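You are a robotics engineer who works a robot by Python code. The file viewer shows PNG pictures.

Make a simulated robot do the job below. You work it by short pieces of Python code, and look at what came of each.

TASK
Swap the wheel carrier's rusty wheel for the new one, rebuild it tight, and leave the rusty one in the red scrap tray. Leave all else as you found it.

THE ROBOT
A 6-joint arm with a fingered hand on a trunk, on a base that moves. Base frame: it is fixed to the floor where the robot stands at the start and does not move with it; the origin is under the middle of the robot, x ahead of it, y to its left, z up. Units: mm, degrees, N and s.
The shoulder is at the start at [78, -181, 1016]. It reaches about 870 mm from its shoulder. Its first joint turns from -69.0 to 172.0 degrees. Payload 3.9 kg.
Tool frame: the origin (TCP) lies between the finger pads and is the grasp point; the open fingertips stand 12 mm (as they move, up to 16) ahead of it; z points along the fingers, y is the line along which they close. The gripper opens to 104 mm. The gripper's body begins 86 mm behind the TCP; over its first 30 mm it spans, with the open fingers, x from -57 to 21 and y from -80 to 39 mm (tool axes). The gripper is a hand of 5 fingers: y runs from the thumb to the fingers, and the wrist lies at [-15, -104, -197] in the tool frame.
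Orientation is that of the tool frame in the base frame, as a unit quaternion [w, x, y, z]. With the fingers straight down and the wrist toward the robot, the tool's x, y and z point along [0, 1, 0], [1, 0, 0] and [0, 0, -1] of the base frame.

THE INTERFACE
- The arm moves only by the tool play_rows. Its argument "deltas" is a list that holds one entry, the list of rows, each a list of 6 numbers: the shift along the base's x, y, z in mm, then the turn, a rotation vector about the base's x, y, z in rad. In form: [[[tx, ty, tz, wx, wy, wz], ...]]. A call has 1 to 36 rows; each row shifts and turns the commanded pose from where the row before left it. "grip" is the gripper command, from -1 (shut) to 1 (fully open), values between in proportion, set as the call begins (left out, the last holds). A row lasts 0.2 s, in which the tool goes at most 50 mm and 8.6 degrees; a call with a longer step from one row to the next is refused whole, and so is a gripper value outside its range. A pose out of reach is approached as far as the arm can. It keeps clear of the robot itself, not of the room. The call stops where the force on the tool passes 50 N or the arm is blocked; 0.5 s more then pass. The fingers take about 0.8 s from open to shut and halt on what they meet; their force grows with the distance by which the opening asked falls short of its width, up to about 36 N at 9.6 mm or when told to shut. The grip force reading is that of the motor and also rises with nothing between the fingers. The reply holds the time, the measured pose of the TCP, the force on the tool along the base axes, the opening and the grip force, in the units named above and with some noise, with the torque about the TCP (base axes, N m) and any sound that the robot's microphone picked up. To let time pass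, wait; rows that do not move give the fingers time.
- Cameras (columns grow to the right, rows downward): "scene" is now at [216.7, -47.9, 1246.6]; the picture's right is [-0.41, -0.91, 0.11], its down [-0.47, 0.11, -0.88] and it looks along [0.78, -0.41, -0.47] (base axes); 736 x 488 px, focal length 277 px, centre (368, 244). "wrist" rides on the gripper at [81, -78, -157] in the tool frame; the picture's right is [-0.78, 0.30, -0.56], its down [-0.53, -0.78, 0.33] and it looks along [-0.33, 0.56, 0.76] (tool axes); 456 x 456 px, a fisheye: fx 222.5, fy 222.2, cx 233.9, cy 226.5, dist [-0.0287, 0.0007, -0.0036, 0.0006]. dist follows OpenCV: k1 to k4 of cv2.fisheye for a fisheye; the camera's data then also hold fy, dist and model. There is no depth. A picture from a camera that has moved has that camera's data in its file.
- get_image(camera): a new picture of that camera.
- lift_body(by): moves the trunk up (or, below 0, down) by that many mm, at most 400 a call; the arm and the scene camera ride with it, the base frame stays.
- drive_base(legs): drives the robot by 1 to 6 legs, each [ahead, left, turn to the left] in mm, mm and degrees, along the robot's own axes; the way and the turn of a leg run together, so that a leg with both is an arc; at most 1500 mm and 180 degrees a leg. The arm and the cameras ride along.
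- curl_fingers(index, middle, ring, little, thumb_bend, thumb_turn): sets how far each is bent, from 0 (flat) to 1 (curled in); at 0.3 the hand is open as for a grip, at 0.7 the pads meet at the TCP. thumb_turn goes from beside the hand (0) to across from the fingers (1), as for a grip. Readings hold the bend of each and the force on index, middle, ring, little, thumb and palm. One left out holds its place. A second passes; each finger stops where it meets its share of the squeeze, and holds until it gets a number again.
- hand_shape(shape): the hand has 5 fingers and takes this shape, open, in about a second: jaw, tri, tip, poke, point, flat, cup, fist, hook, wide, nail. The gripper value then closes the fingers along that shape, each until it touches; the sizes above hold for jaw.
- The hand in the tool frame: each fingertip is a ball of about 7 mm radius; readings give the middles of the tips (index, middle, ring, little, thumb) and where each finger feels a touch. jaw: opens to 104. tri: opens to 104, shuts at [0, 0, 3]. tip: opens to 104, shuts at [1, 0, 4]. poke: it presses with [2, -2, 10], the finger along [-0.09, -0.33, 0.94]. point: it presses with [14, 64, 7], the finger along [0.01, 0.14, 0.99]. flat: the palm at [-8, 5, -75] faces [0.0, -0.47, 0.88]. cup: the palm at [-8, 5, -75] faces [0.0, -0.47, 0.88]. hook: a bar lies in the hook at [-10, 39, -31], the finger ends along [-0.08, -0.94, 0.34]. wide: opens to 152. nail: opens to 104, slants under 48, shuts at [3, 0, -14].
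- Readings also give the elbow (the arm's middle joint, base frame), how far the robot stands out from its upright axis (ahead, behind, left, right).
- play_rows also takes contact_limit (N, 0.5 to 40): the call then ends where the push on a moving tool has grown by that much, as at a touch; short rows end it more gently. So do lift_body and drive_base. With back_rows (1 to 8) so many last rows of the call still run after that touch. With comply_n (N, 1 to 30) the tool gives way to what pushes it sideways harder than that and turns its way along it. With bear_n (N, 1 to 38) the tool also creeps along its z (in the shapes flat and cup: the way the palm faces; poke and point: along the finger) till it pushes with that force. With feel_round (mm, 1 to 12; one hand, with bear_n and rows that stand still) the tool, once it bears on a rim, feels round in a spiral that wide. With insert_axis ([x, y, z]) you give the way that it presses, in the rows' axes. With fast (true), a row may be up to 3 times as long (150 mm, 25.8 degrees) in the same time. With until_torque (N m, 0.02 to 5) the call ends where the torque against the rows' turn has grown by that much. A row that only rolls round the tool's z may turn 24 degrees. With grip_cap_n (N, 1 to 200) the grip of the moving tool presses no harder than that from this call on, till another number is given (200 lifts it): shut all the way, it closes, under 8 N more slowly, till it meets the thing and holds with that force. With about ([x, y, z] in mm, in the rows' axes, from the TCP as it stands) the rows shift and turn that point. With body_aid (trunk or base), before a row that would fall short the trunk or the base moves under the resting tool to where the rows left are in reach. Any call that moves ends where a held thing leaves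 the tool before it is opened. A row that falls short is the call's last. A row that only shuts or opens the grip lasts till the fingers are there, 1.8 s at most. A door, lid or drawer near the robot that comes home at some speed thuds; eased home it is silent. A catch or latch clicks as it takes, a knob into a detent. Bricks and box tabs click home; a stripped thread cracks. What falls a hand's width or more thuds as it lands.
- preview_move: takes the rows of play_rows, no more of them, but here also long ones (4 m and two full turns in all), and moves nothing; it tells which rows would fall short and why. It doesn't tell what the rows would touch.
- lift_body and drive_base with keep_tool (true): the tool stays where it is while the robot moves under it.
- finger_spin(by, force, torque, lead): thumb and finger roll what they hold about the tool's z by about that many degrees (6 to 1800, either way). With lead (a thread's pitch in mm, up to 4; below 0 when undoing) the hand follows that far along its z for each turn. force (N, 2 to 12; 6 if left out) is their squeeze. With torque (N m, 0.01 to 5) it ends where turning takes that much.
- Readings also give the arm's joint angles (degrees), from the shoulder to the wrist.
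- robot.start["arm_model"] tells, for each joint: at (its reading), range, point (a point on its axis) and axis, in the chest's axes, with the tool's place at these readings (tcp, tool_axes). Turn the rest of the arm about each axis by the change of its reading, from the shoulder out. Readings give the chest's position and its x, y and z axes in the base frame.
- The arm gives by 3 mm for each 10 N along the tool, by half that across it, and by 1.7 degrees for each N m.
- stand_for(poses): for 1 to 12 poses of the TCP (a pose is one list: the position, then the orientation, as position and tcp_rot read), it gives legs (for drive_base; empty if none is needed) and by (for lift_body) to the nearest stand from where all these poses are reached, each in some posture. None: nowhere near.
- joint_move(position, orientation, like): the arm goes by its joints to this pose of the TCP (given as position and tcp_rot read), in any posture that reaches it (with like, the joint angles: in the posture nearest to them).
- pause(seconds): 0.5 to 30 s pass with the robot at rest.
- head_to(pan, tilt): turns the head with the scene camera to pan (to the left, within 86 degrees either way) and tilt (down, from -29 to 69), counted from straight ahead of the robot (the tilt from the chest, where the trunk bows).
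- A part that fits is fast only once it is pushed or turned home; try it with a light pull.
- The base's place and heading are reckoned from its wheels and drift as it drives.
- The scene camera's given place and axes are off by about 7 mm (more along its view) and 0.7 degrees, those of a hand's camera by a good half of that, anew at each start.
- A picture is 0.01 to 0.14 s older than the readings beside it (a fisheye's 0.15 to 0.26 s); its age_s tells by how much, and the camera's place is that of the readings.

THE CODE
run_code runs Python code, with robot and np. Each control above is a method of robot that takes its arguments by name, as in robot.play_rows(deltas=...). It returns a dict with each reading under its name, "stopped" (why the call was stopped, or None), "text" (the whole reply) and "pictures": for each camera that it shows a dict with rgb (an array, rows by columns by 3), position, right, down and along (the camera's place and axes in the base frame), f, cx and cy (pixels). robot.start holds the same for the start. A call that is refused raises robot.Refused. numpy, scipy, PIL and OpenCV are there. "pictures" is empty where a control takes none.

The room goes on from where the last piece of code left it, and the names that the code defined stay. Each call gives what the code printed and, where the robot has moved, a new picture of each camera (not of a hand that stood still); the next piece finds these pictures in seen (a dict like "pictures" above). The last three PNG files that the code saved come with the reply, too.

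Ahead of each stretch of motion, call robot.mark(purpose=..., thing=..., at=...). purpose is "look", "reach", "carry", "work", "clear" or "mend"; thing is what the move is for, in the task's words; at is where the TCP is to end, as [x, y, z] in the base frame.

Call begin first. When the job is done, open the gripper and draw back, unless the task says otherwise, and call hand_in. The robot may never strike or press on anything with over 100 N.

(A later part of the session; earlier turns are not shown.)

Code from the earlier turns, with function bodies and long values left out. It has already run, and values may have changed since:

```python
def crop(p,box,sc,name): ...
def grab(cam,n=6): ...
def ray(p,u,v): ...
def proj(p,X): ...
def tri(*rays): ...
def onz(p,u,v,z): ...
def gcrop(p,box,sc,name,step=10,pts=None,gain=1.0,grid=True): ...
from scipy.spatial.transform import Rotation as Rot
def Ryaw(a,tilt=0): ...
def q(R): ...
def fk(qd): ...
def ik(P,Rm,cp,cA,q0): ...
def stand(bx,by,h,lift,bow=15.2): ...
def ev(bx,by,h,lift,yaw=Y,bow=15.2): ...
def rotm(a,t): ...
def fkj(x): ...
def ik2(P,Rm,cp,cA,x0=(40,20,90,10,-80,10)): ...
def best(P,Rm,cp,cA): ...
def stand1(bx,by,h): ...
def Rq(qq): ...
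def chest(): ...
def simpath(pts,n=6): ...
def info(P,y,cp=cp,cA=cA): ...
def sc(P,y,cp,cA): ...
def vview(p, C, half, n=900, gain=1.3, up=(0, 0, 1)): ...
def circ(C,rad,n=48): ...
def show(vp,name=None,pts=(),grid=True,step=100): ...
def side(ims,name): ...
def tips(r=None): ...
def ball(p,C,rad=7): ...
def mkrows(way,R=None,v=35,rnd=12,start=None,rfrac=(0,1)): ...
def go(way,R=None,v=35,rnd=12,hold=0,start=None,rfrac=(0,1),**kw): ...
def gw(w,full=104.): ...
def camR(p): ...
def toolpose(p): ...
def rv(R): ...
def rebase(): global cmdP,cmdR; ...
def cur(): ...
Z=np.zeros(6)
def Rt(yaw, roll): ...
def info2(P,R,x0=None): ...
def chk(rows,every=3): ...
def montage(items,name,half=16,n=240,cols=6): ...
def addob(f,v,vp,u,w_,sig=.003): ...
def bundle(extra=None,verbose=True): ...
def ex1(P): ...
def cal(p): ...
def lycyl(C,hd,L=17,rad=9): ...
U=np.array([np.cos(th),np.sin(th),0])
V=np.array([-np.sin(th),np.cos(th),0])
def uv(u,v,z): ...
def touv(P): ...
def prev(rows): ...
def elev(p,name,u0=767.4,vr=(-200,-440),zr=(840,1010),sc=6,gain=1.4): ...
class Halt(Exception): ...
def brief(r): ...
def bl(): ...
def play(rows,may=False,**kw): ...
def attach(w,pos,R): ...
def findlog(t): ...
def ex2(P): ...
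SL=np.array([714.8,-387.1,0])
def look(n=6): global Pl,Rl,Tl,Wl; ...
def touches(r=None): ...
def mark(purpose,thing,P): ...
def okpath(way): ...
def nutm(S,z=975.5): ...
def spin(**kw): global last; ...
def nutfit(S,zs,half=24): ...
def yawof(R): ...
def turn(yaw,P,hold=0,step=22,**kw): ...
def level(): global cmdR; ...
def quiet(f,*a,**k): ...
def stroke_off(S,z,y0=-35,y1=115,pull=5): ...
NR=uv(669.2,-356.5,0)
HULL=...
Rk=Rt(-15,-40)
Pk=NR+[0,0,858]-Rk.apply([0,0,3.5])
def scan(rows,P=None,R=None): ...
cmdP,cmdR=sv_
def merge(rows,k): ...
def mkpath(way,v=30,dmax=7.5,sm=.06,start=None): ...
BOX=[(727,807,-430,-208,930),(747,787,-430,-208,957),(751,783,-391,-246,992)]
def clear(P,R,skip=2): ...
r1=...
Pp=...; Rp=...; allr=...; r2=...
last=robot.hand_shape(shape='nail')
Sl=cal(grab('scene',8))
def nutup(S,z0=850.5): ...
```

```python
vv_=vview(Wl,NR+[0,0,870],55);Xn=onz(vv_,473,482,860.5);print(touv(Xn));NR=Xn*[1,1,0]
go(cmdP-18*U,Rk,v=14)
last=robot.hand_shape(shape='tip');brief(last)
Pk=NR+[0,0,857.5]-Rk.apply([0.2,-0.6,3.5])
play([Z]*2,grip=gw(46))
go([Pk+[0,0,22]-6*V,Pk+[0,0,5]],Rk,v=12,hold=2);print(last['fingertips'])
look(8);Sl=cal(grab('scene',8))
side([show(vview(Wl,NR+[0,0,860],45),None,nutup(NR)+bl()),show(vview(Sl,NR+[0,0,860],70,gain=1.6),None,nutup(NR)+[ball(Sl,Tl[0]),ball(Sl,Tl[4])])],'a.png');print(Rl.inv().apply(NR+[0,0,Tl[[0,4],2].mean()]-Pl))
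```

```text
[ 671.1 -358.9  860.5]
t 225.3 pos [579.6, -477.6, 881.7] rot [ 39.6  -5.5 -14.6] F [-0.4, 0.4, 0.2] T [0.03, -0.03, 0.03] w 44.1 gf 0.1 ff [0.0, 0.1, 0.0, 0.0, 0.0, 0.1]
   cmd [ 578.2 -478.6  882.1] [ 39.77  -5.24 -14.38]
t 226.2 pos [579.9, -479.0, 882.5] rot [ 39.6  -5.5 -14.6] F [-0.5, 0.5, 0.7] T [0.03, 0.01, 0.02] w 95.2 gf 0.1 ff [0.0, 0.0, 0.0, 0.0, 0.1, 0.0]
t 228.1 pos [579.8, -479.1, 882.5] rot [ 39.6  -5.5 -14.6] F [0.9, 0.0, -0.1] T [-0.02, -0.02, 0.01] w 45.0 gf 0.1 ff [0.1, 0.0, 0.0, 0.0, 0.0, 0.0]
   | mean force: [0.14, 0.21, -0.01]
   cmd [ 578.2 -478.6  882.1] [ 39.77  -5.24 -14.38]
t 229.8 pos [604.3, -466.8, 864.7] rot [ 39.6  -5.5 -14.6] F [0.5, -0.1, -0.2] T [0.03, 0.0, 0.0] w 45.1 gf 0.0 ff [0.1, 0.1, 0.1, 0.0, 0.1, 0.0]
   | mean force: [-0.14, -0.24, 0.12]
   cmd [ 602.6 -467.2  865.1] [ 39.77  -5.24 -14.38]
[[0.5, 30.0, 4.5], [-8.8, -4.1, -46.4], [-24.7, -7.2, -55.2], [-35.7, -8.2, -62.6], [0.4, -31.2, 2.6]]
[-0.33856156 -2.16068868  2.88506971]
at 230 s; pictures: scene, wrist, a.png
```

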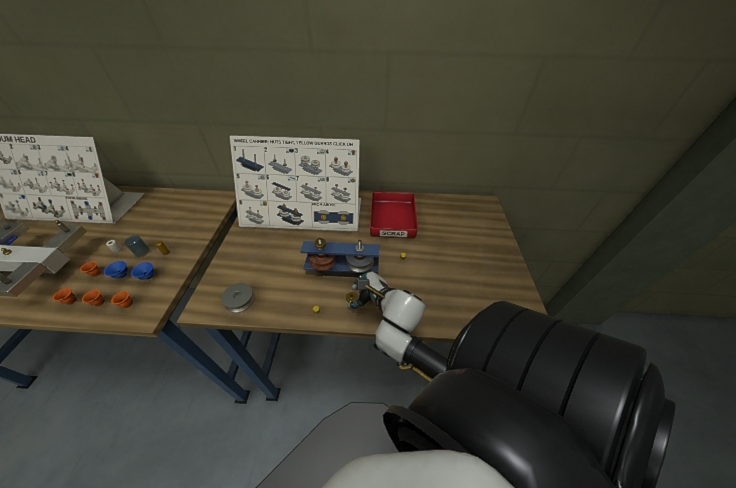

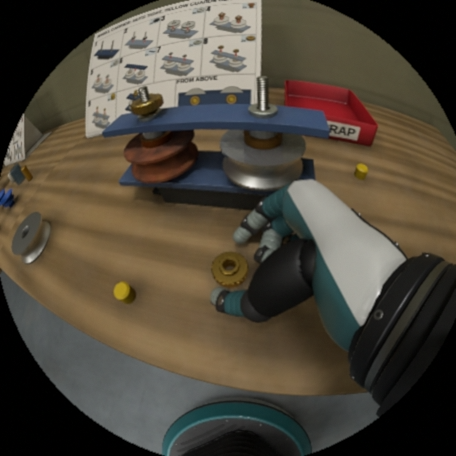

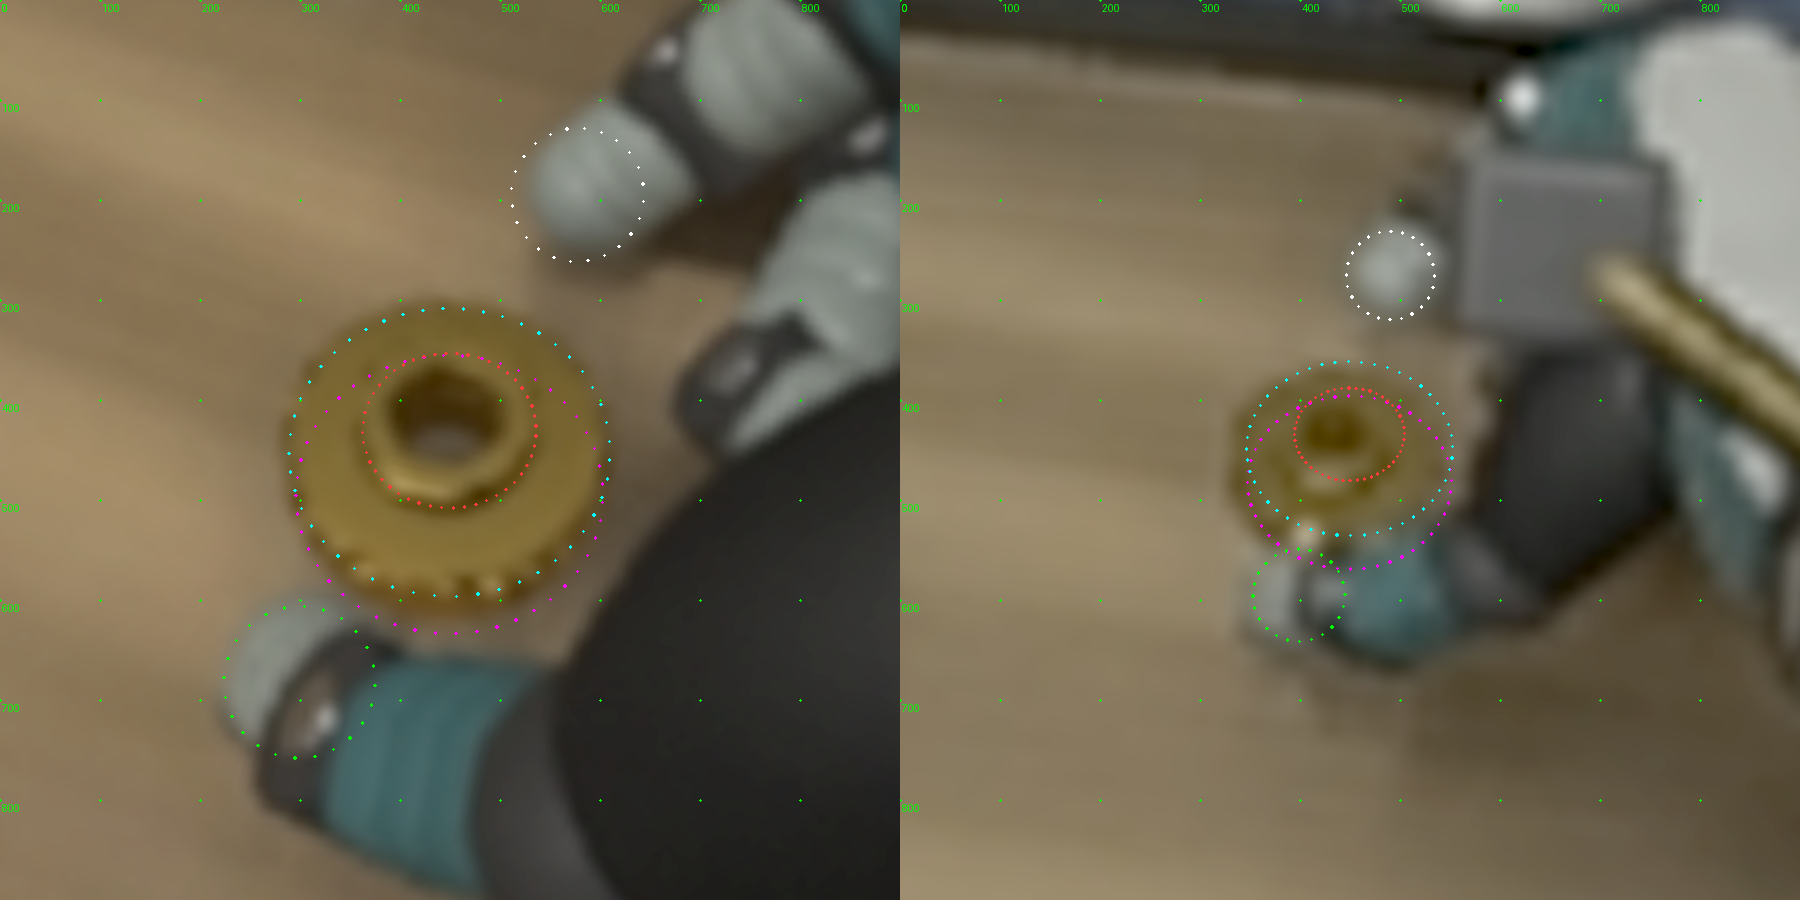

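```python
play([np.r_[-0.3*U+[0,0,-1.2],0,0,0]]*8,contact_limit=2,may=True);print(last['fingertips'])
```

```text
t 231.2 pos [603.4, -467.9, 862.6] rot [ 39.7  -5.4 -14.6] F [0.0, -0.6, 1.2] T [0.01, 0.01, 0.04] w 46.0 gf 0.0 ff [0.0, 0.0, 0.1, 0.0, 1.0, 0.0]
   | touch: [-, -, -, -, [-5.6, -34.7, 11.5]]
   | stopped in row 5: the force on the tool changed by as much as was asked; the commanded pose now lies on the row's line, as far along as the tool got
   cmd [ 603.4 -467.9  862.6] [ 39.71  -5.39 -14.59]
[[0.5, 30.0, 4.5], [-8.8, -4.1, -46.4], [-24.7, -7.2, -55.2], [-35.7, -8.2, -62.6], [0.1, -31.1, 2.9]]
at 231 s; pictures: scene, wrist
```

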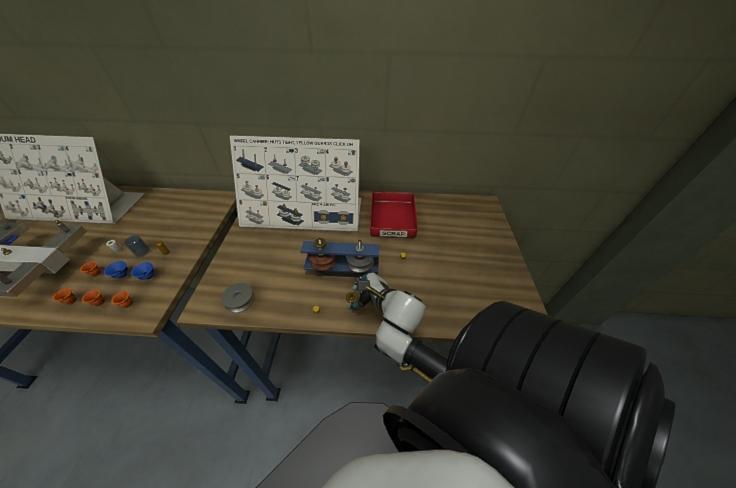

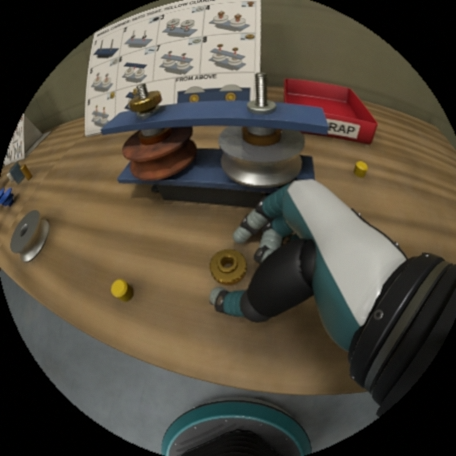

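```python
play([Z]*3,grip=-1,grip_cap_n=4,may=True);print(last['fingertips'])
def tw(): 
    R=Rq(last['tcp_rot']);return [None if t is None else touv(np.array(last['position'])+R.apply(t)) for t in (last.get('touch') or [])]
print(tw())
look(8);Sl=cal(grab('scene',8))
side([show(vview(Wl,NR+[0,0,860],45),None,nutup(NR)+bl()),show(vview(Sl,NR+[0,0,860],70,gain=1.6))],'a.png')
```

```text
t 233.1 pos [604.1, -467.1, 862.8] rot [ 39.7  -5.4 -14.6] F [0.3, -0.5, 1.7] T [0.05, 0.03, 0.07] w 24.4 gf 3.1 ff [4.3, 0.0, 0.0, 0.0, 5.1, 0.1]
   | mean force: [-0.31, -0.08, 1.32]
   | touch: [[0.5, 13.8, 5.2], -, -, -, [-0.8, -19.2, 6.4]]
   cmd [ 603.4 -467.9  862.6] [ 39.71  -5.39 -14.59]
[[-0.3, 19.1, 4.0], [-9.2, -4.2, -51.8], [-25.2, -6.2, -60.3], [-36.5, -6.7, -65.7], [0.9, -24.3, 3.3]]
[array([ 687. , -358.7,  859.2]), None, None, None, array([ 654.2, -355.6,  857.4])]
at 233 s; pictures: scene, wrist, a.png
```

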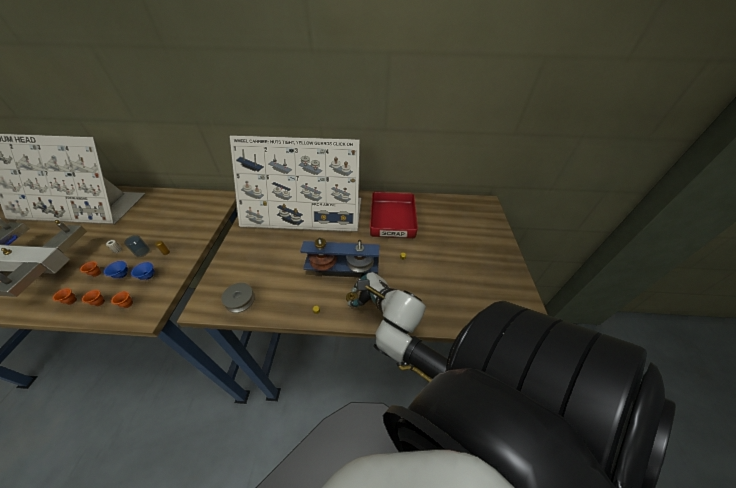

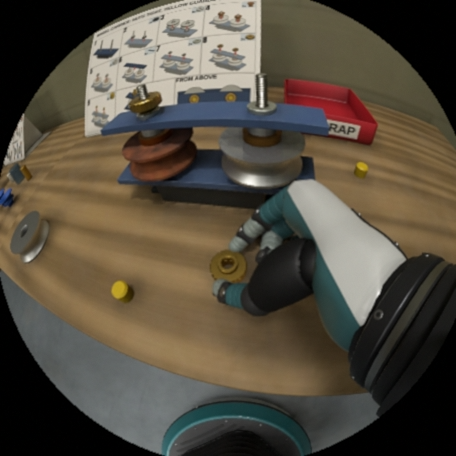

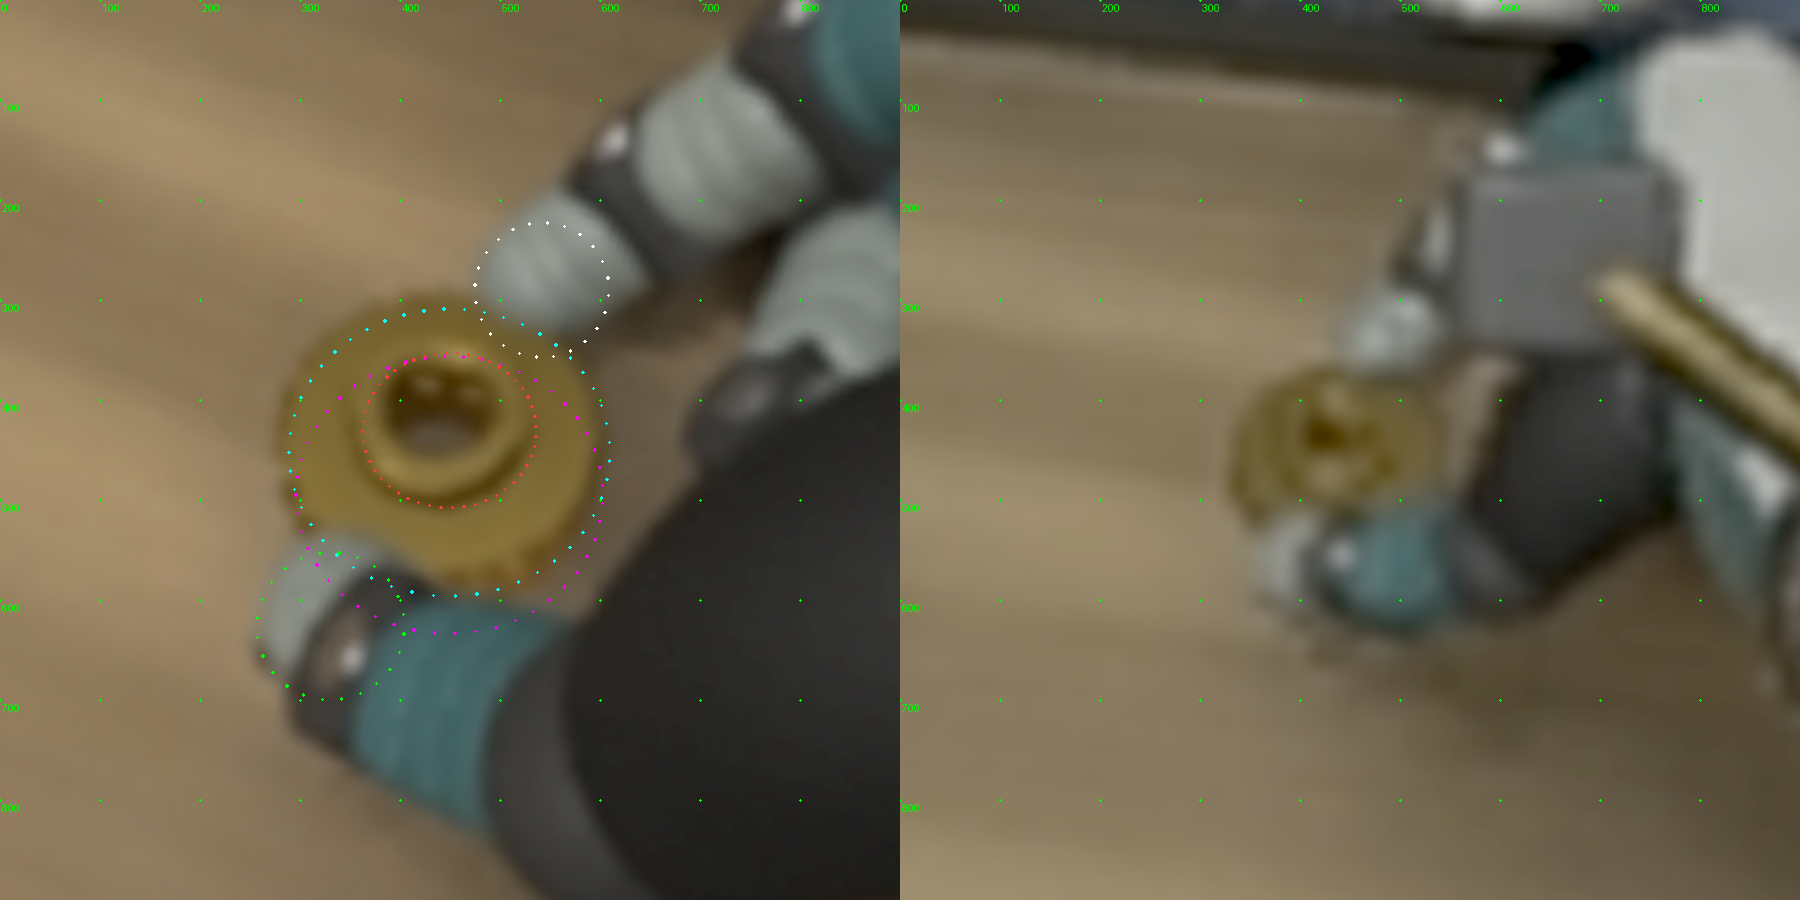

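```python
play([[0,0,2,0,0,0]]*3+[Z]*2,may=True);print(last['fingertips'],tw())
look(4);a1=show(vview(Wl,Pl,35,n=700),None,bl())
if not last['stopped']:
    play([Z]*6,may=True);print(last['fingertips'],tw())
look(4);side([a1,show(vview(Wl,Pl,35,n=700),None,bl())],'a.png')
```

```text
t 234.1 pos [603.6, -466.6, 867.2] rot [ 39.7  -5.4 -14.6] F [-0.1, 0.2, -0.3] T [0.02, -0.01, -0.03] w 24.4 gf 3.4 ff [3.7, 0.1, 0.0, 0.1, 3.5, 0.1]
   | mean force: [0.3, 0.03, -0.53]
   | touch: [[-0.1, 14.0, 3.8], -, -, -, [0.9, -18.1, 4.4]]
   cmd [ 603.4 -467.9  868.6] [ 39.71  -5.39 -14.59]
[[-0.3, 19.1, 4.0], [-9.2, -4.2, -51.8], [-25.2, -6.2, -60.3], [-36.5, -6.7, -65.7], [0.9, -24.8, 2.4]] [array([ 686.5, -359.6,  864.2]), None, None, None, array([ 654.7, -355.3,  864.4])]
t 235.4 pos [603.7, -466.5, 867.3] rot [ 39.6  -5.5 -14.6] F [-0.6, 0.1, -0.5] T [0.02, 0.0, -0.01] w 24.6 gf 4.1 ff [4.5, 0.1, 0.0, 0.0, 4.1, 0.0]
   | mean force: [-0.1, 0.03, -0.63]
   | touch: [[-0.3, 14.0, 4.2], -, -, -, [0.9, -17.4, 5.2]]
   cmd [ 603.4 -467.9  868.6] [ 39.71  -5.39 -14.59]
[[-0.3, 19.1, 4.0], [-7.5, -3.3, -53.5], [-25.4, -5.5, -62.2], [-37.4, -7.1, -66.7], [0.3, -23.6, 3.4]] [array([ 686.6, -359.4,  863.9]), None, None, None, array([ 655.5, -354.7,  863.8])]
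at 235 s; pictures: scene, wrist, a.png
```

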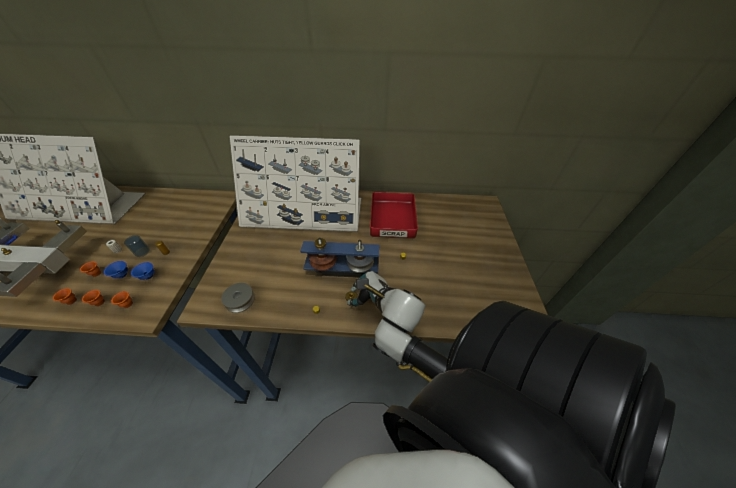

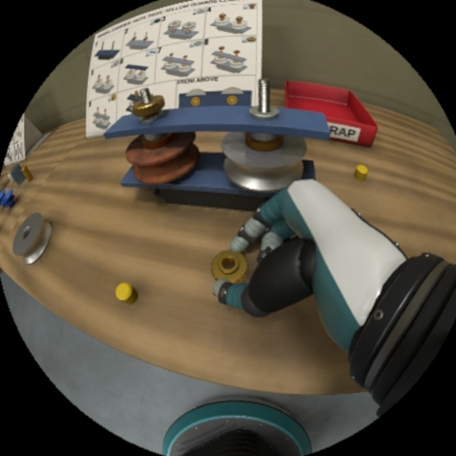

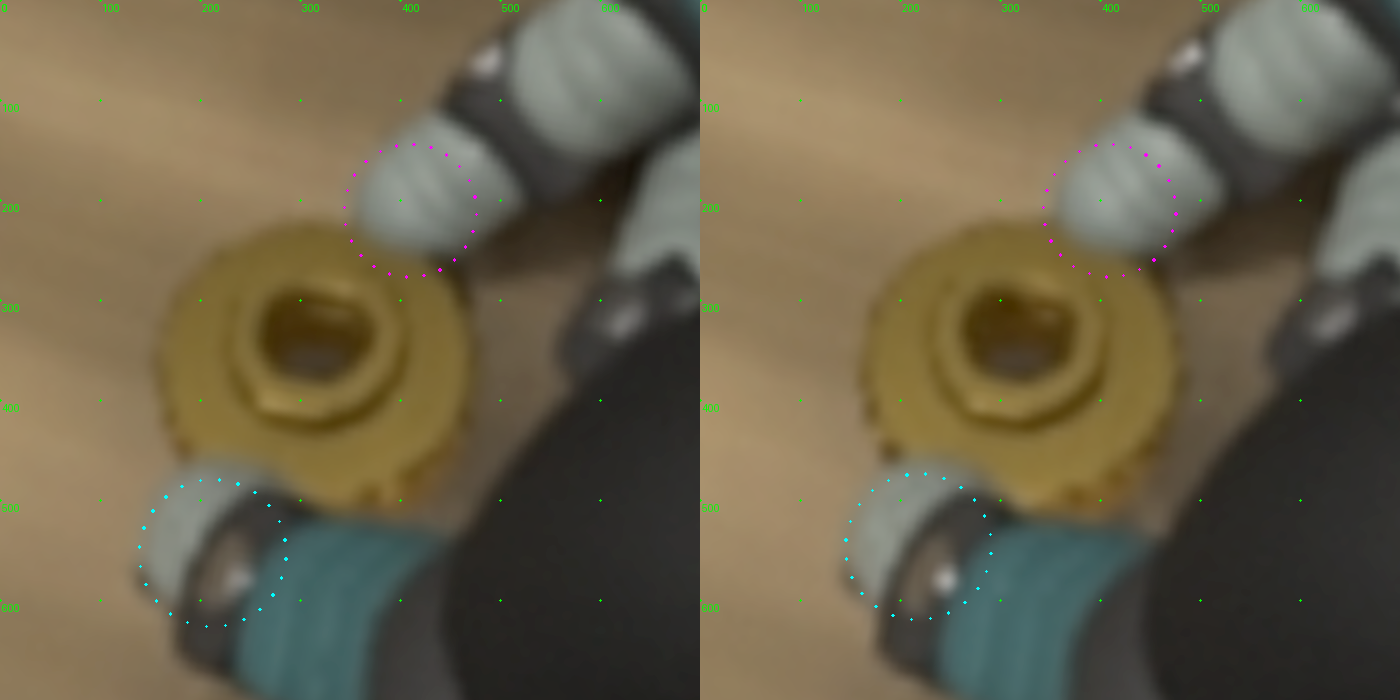

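```python
Rp=Rt(63,72);Pp=uv(674,-405,878)
r2=mkpath([(uv(666,-372,877),Rt(-10,-25)),(uv(664,-388,882),Rt(10,0)),(uv(672,-402,884),Rt(55,50)),(Pp,Rp)],v=20,dmax=6.5);print(len(r2),scan(r2));chk(r2,0)
mark('mend','right nut',Pp-[0,0,10])
play(r2+[Z]*2,may=True);print(last['fingertips'],tw())
look(6);Sl=cal(grab('scene',6));side([show(vview(Wl,Pl,45,gain=1.7),None,bl()),show(vview(Sl,Pl,80,gain=1.6))],'a.png')
```

```text
24 [16.  5.]
rows 24 margin 26 sv 49 end [-27.  13.  96. -88. -27.  31.]
t 240.7 pos [598.2, -511.1, 876.7] rot [-64.1 -39.3  54.1] F [0.3, 1.0, 0.2] T [0.0, -0.01, 0.0] w 23.9 gf 4.0 ff [4.3, 0.0, 0.1, 0.1, 4.1, 0.0]
   | mean force: [0.33, -0.14, -0.38]
   | touch: [[0.0, 13.7, 5.1], -, -, -, [3.3, -17.8, 5.2]]
   cmd [ 597.9 -510.7  878. ] [-64.22 -39.35  54.16]
[[-0.3, 19.1, 4.0], [-7.8, -2.8, -55.3], [-25.4, -5.5, -62.2], [-37.8, -6.9, -68.2], [1.1, -23.1, 3.6]] [array([ 683.1, -393.8,  875.1]), None, None, None, array([ 672.7, -423.5,  871.9])]
at 241 s; pictures: scene, wrist, a.png
```

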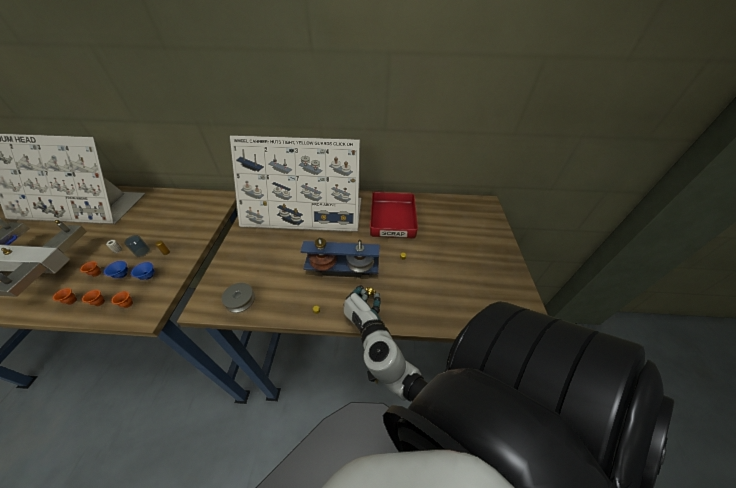

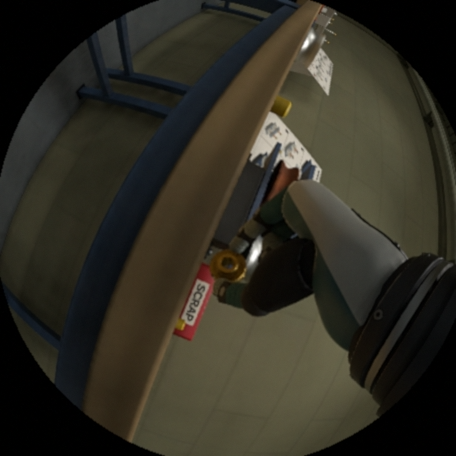

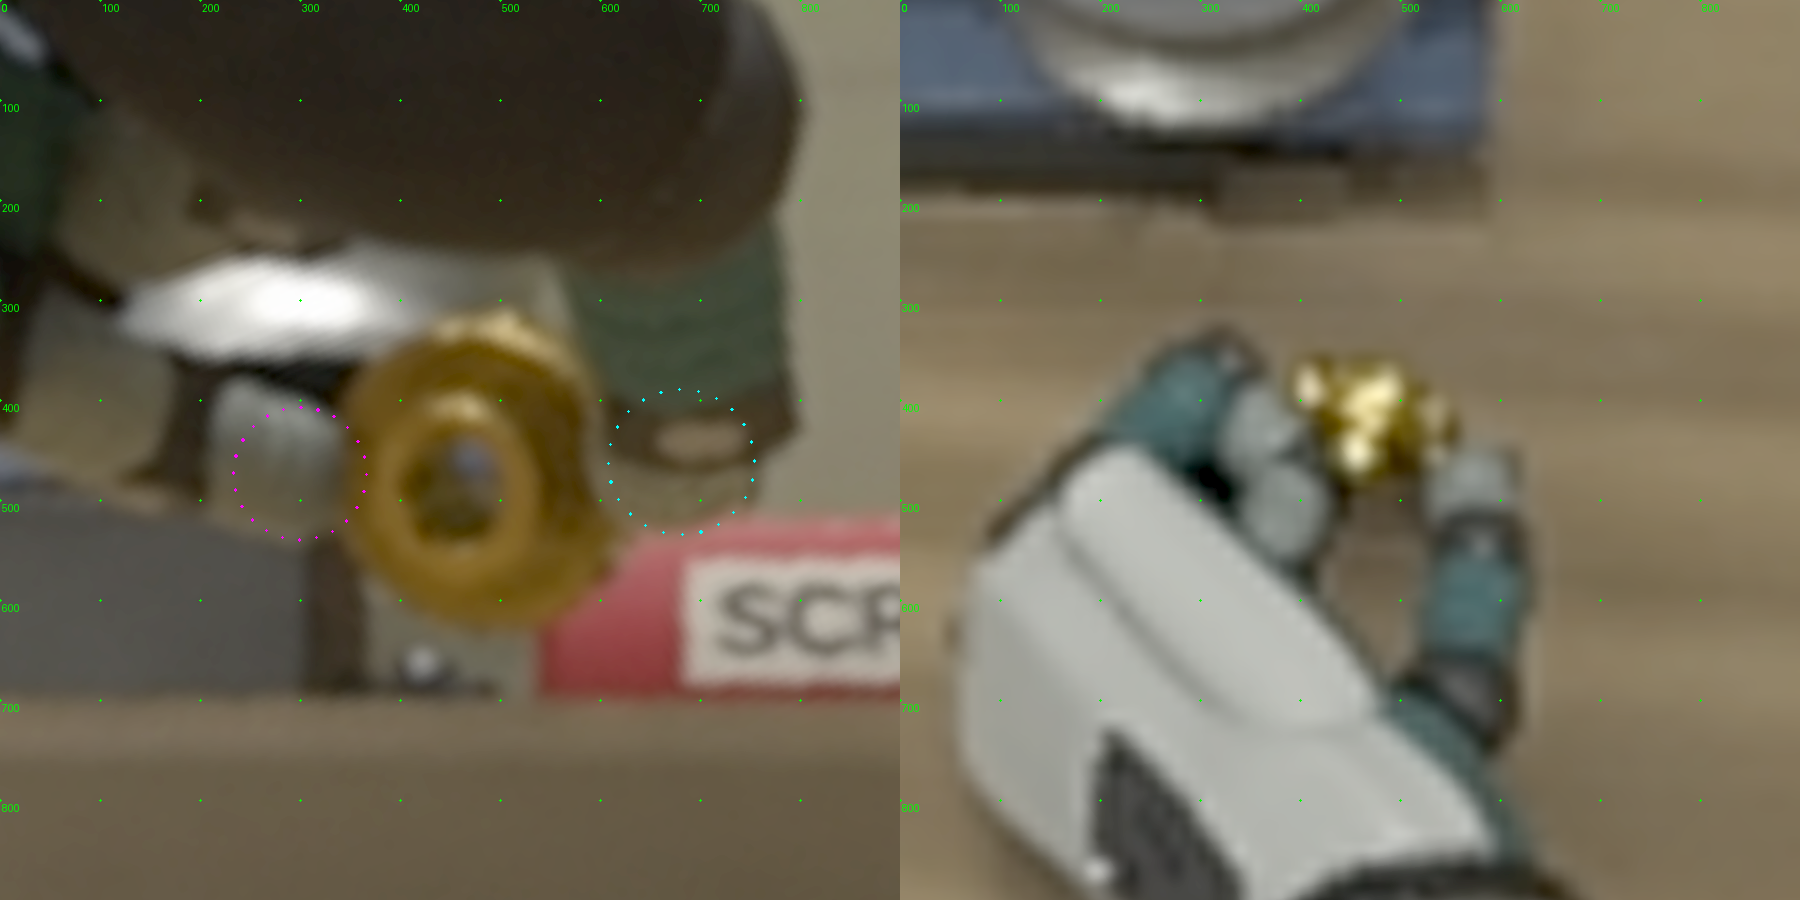

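```python
bk=np.array([np.cos(np.radians(153)),np.sin(np.radians(153)),0])
play([[0,0,-1.5,0,0,0]]*10,contact_limit=1.2,may=True);print(tw())
look(3);a1=show(vview(Wl,Pl,40,gain=1.7,n=700))
play([np.r_[bk*2+[0,0,-1.2],0,0,0]]*3+[Z]*2,may=True);print(tw())
look(3);side([a1,show(vview(Wl,Pl,40,gain=1.7,n=700))],'a.png')
```

```text
t 243.0 pos [598.4, -508.6, 867.1] rot [-64.1 -39.5  54. ] F [-0.7, 0.8, -0.2] T [0.03, -0.03, 0.0] w 24.0 gf 4.3 ff [4.4, 0.1, 0.0, 0.0, 4.0, 0.1]
   | touch: [[-0.6, 14.3, 4.1], -, -, -, [1.5, -18.6, 5.2]]
   | stopped in row 9: the force on the tool changed by as much as was asked; the commanded pose now lies on the row's line, as far along as the tool got
   cmd [ 598.4 -508.6  867.1] [-64.1  -39.47  54.05]
[array([ 682.3, -390.4,  866.4]), None, None, None, array([ 672.8, -421.9,  864. ])]
t 244.0 pos [592.7, -507.9, 864.9] rot [-64.1 -39.3  54.1] F [1.4, 0.6, 0.4] T [0.0, -0.02, 0.0] w 23.9 gf 4.0 ff [4.3, 0.0, 0.1, 0.0, 3.9, 0.1]
   | mean force: [0.26, 0.02, 0.29]
   | touch: [[0.2, 13.2, 4.5], -, -, -, [1.0, -16.7, 5.3]]
   cmd [ 593.1 -505.9  863.5] [-64.1  -39.47  54.05]
[array([ 676.4, -391.8,  863.3]), None, None, None, array([ 667.9, -420.5,  862.3])]
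at 244 s; pictures: scene, wrist, a.png
```

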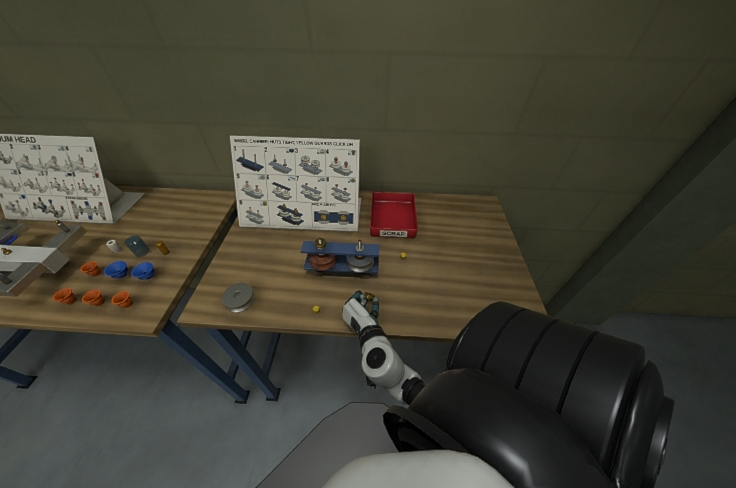

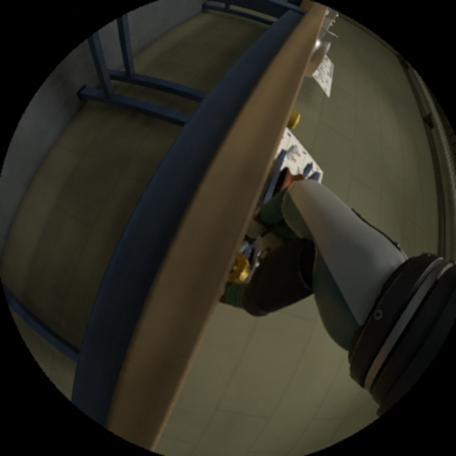

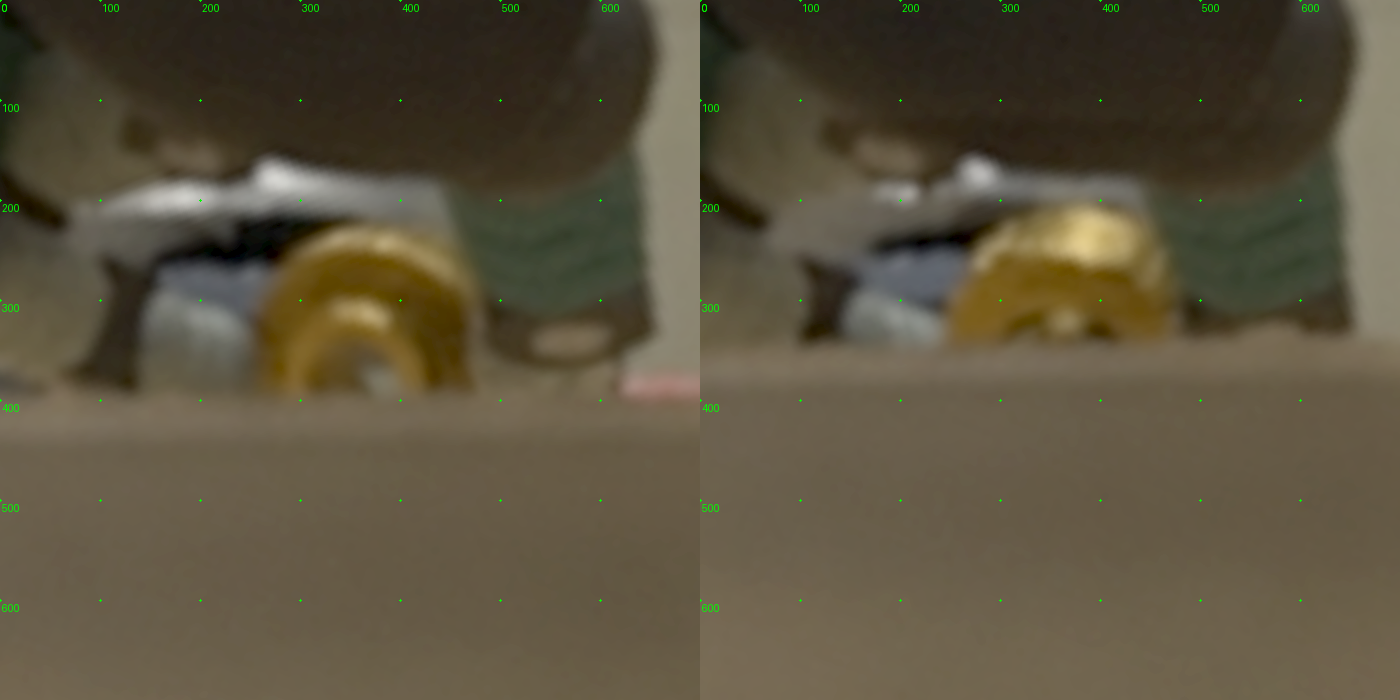

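```python
mark('clear','right nut',cmdP+[0,0,45])
play([Z]*4,grip=gw(54),may=True)
r3=mkpath([(cmdP+[0,0,35],cmdR),(uv(680,-385,950),Rt(50,40))]);print(scan(r3))
play(r3+[Z]*2)
look(6);Sl=cal(grab('scene',6));Xn=uv(668,-402,862)
side([show(vview(Wl,Xn,45,gain=1.5)),show(vview(Sl,Xn,80,gain=1.6))],'a.png')
```

```text
t 245.8 pos [592.8, -507.9, 865.0] rot [-64.1 -39.5  54. ] F [-0.2, 0.3, -0.1] T [0.01, 0.01, -0.01] w 54.9 gf 0.0 ff [0.0, 0.0, 0.0, 0.1, 0.0, 0.1]
   | mean force: [-0.08, -0.23, 0.17]
   cmd [ 593.1 -505.9  863.5] [-64.1  -39.47  54.05]
[14. 44.]
t 247.9 pos [604.5, -492.4, 950.0] rot [-37.5 -17.2  48.1] F [-0.2, -0.2, 0.4] T [-0.02, 0.04, 0.0] w 54.9 gf 0.0 ff [0.1, 0.0, 0.1, 0.1, 0.0, 0.0]
   | mean force: [-0.44, -0.16, -0.19]
   cmd [ 607.1 -492.   950. ] [-37.39 -17.43  47.9 ]
at 248 s; pictures: scene, wrist, a.png
```

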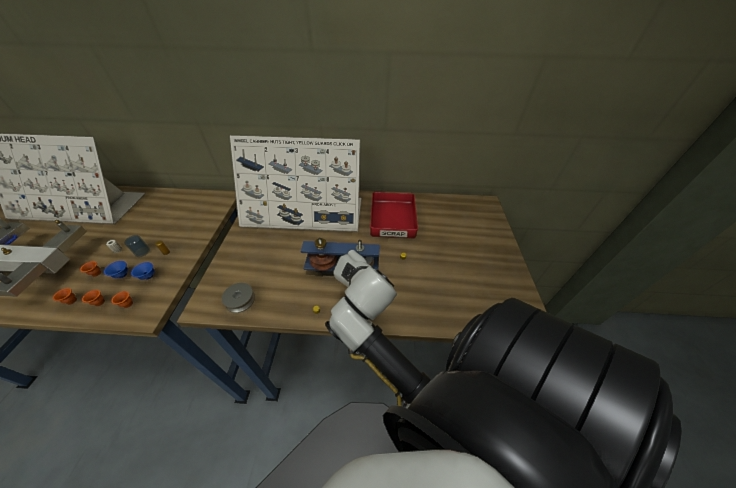

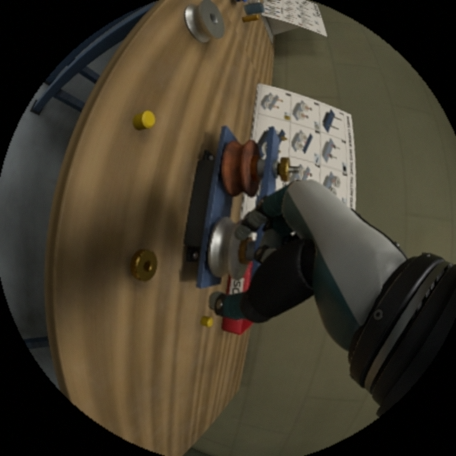

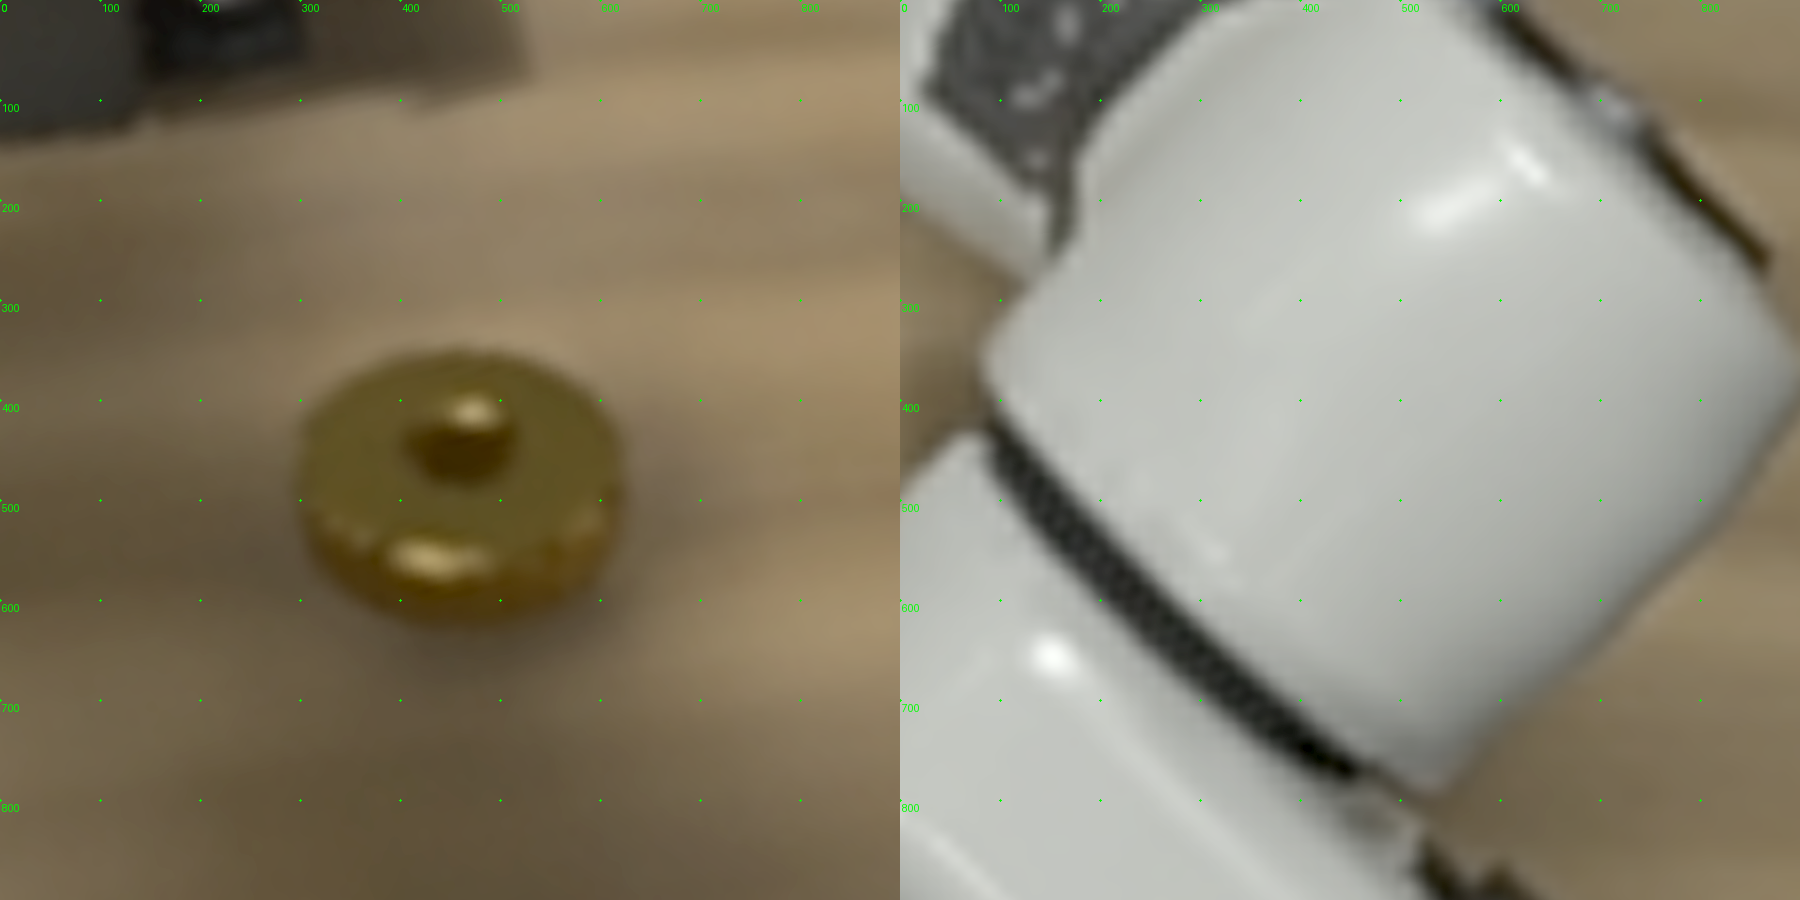

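```python
vv_=vview(Wl,Xn,45);NR=onz(vv_,461,444,864.5)*[1,1,0];print(touv(NR))
mark('reach','left nut',SL+[0,0,973])
r4=mkpath([(uv(715,-310,1012),Rt(15,10)),(SL+[0,0,1015],Ryaw(-20))]);print(scan(r4));play(r4)
last=robot.hand_shape(shape='tri');brief(last)
r5=mkpath([(SL+[0,0,1000],Ryaw(-40))],v=8);play(r5+[Z]*3,grip=gw(48));print(last['fingertips'])
look(6);show(vview(Wl,SL+[0,0,980],50),'a.png',nutm(SL)+bl())
print(prev([np.r_[0,0,-27,0,0,0],np.r_[0,0,0,0,0,np.radians(-5)],np.r_[0,0,0,0,0,np.radians(160)]]).split('\n')[0])
```

```text
[ 665.9 -402.8    0. ]
[107.  22.]
t 251.5 pos [713.0, -386.6, 1016.3] rot [ -0.2   0.3 -19.6] F [-0.6, 0.3, 0.1] T [-0.01, 0.02, 0.02] w 54.9 gf 0.1 ff [0.0, 0.0, 0.0, 0.0, 0.2, 0.1]
   cmd [ 714.8 -387.1 1015. ] [  0.   0. -20.]
t 252.4 pos [712.9, -386.6, 1015.9] rot [ -0.2   0.3 -19.8] F [-1.0, 1.1, -1.0] T [-0.01, -0.01, 0.01] w 94.8 gf 0.1 ff [0.0, 0.0, 0.0, 0.0, 0.0, 0.0]
t 254.5 pos [715.6, -387.0, 999.6] rot [  0.1   0.4 -40. ] F [0.9, -0.3, -0.2] T [-0.04, 0.0, -0.01] w 47.2 gf 0.0 ff [0.0, 0.1, 0.0, 0.1, 0.0, 0.0]
   | mean force: [-0.02, -0.33, -0.14]
   cmd [ 714.8 -387.1 1000. ] [  0.  -0. -40.]
[[8.8, 30.9, 4.3], [-9.1, 31.7, 4.2], [-25.7, -6.9, -56.5], [-36.5, -7.4, -62.4], [0.0, -31.1, 3.1]]
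every row is in reach
at 254 s; pictures: scene, wrist, a.png
```

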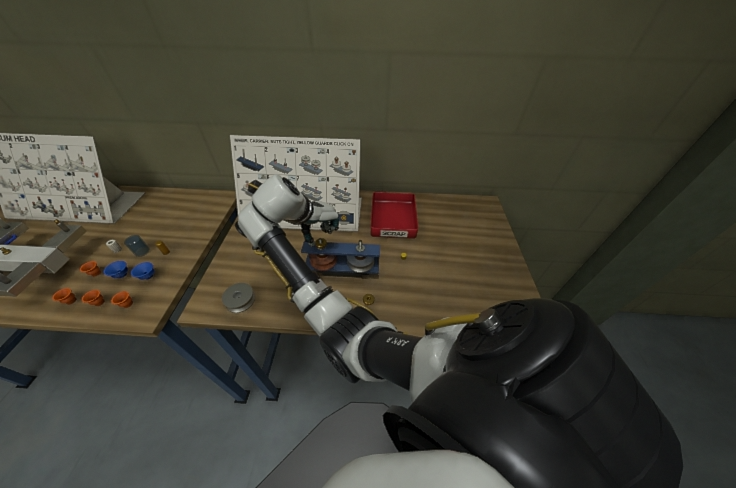

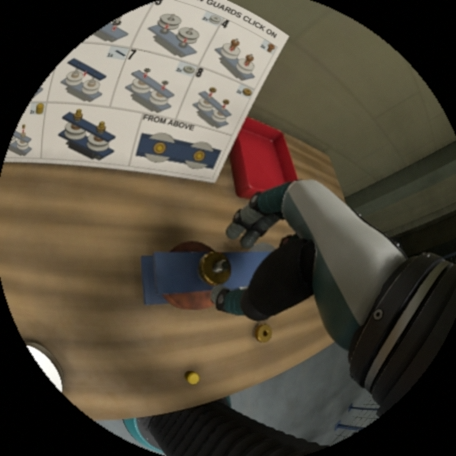

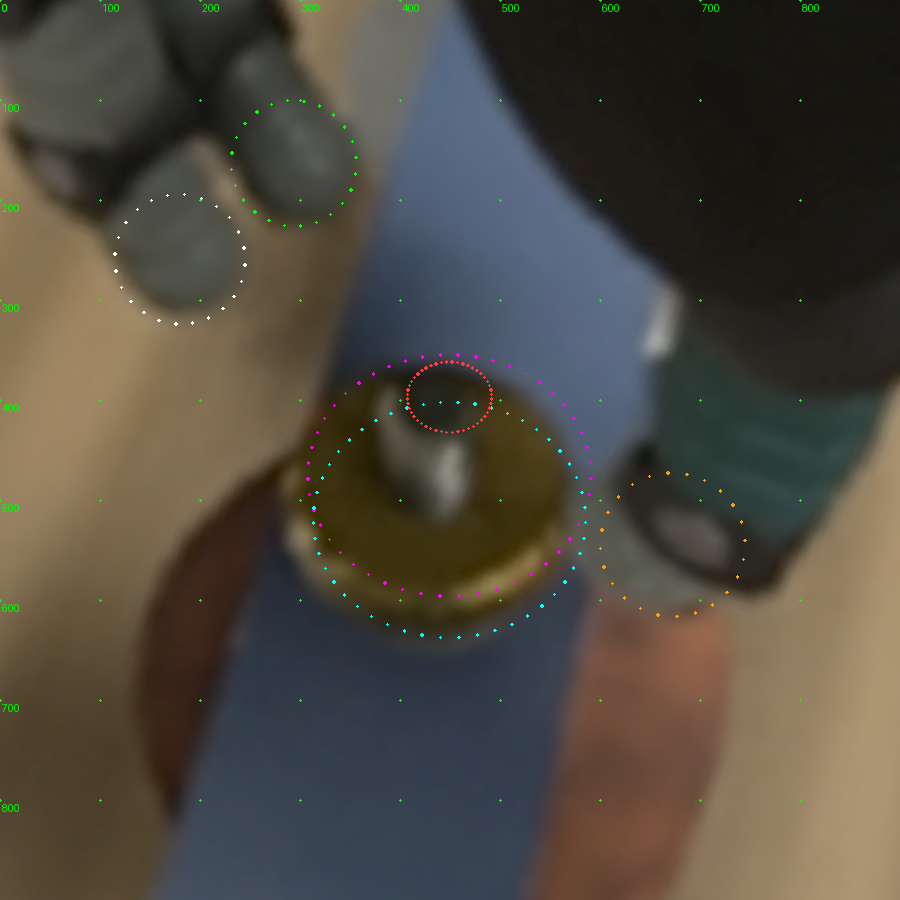

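```python
SL=np.array([716.3,-387.2,0])
def center(rad=None):
    t=last.get('touch');pts=np.array([x for x in t if x is not None]) if t else []
    if len(pts)<3:return None
    A=np.c_[2*pts[:,:2],np.ones(len(pts))];c=np.linalg.lstsq(A,(pts[:,:2]**2).sum(1),rcond=None)[0]
    R=Rq(last['tcp_rot']);W=np.array(last['position'])+R.apply([c[0],c[1],pts[:,2].mean()])
    return c[:2].round(1),round(float(np.sqrt(c[2]+c[0]**2+c[1]**2)),1),W.round(1)
go(SL+[0,0,972.5],Ryaw(-42),v=10,hold=1,contact_limit=4)
mark('work','left nut',SL+[0,0,973])
play([Z]*3,grip=-1,grip_cap_n=14);print(center())
for i in range(3):
    r=play([[0,0,0,0,0,np.radians(2.5)]]*8,until_torque=.08,may=True)
    if not r['stopped']:break
print(center())
```

```text
t 256.1 pos [715.5, -390.7, 973.1] rot [  0.1   0.4 -41.8] F [0.3, 0.8, -0.4] T [0.03, -0.02, 0.0] w 47.6 gf 0.1 ff [0.0, 0.0, 0.1, 0.1, 0.0, 0.0]
   cmd [ 716.3 -387.2  972.5] [ -0.  -0. -42.]
t 258.0 pos [715.4, -390.7, 973.1] rot [  0.    0.3 -42. ] F [-0.2, 0.0, -0.4] T [0.0, -0.09, 0.01] w 23.0 gf 13.4 ff [6.7, 4.2, 0.1, 0.0, 11.2, 0.1]
   | mean force: [0.0, -0.29, 0.17]
   | touch: [[7.8, 13.2, 4.2], [-6.3, 12.7, 3.8], -, -, [1.2, -16.4, 3.1]]
   cmd [ 716.3 -387.2  972.5] [ -0.  -0. -42.]
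(array([ 1.2, -0.9]), 15.5, array([ 715.6, -389.2,  969.4]))
t 260.4 pos [715.8, -390.5, 973.2] rot [ -0.3   0.3 -21.9] F [-1.2, -1.5, 0.4] T [-0.05, -0.01, -0.03] w 22.3 gf 13.9 ff [7.3, 5.5, 0.0, 0.1, 13.1, 0.1]
   | touch: [[8.0, 13.3, 3.9], [-6.1, 12.4, 4.6], -, -, [0.8, -15.1, 2.9]]
   cmd [ 716.3 -387.2  972.5] [ -0.  -0. -22.]
(array([ 1.8, -0.2]), 14.9, array([ 716.2, -388.8,  969.4]))
at 260 s; pictures: scene, wrist
```

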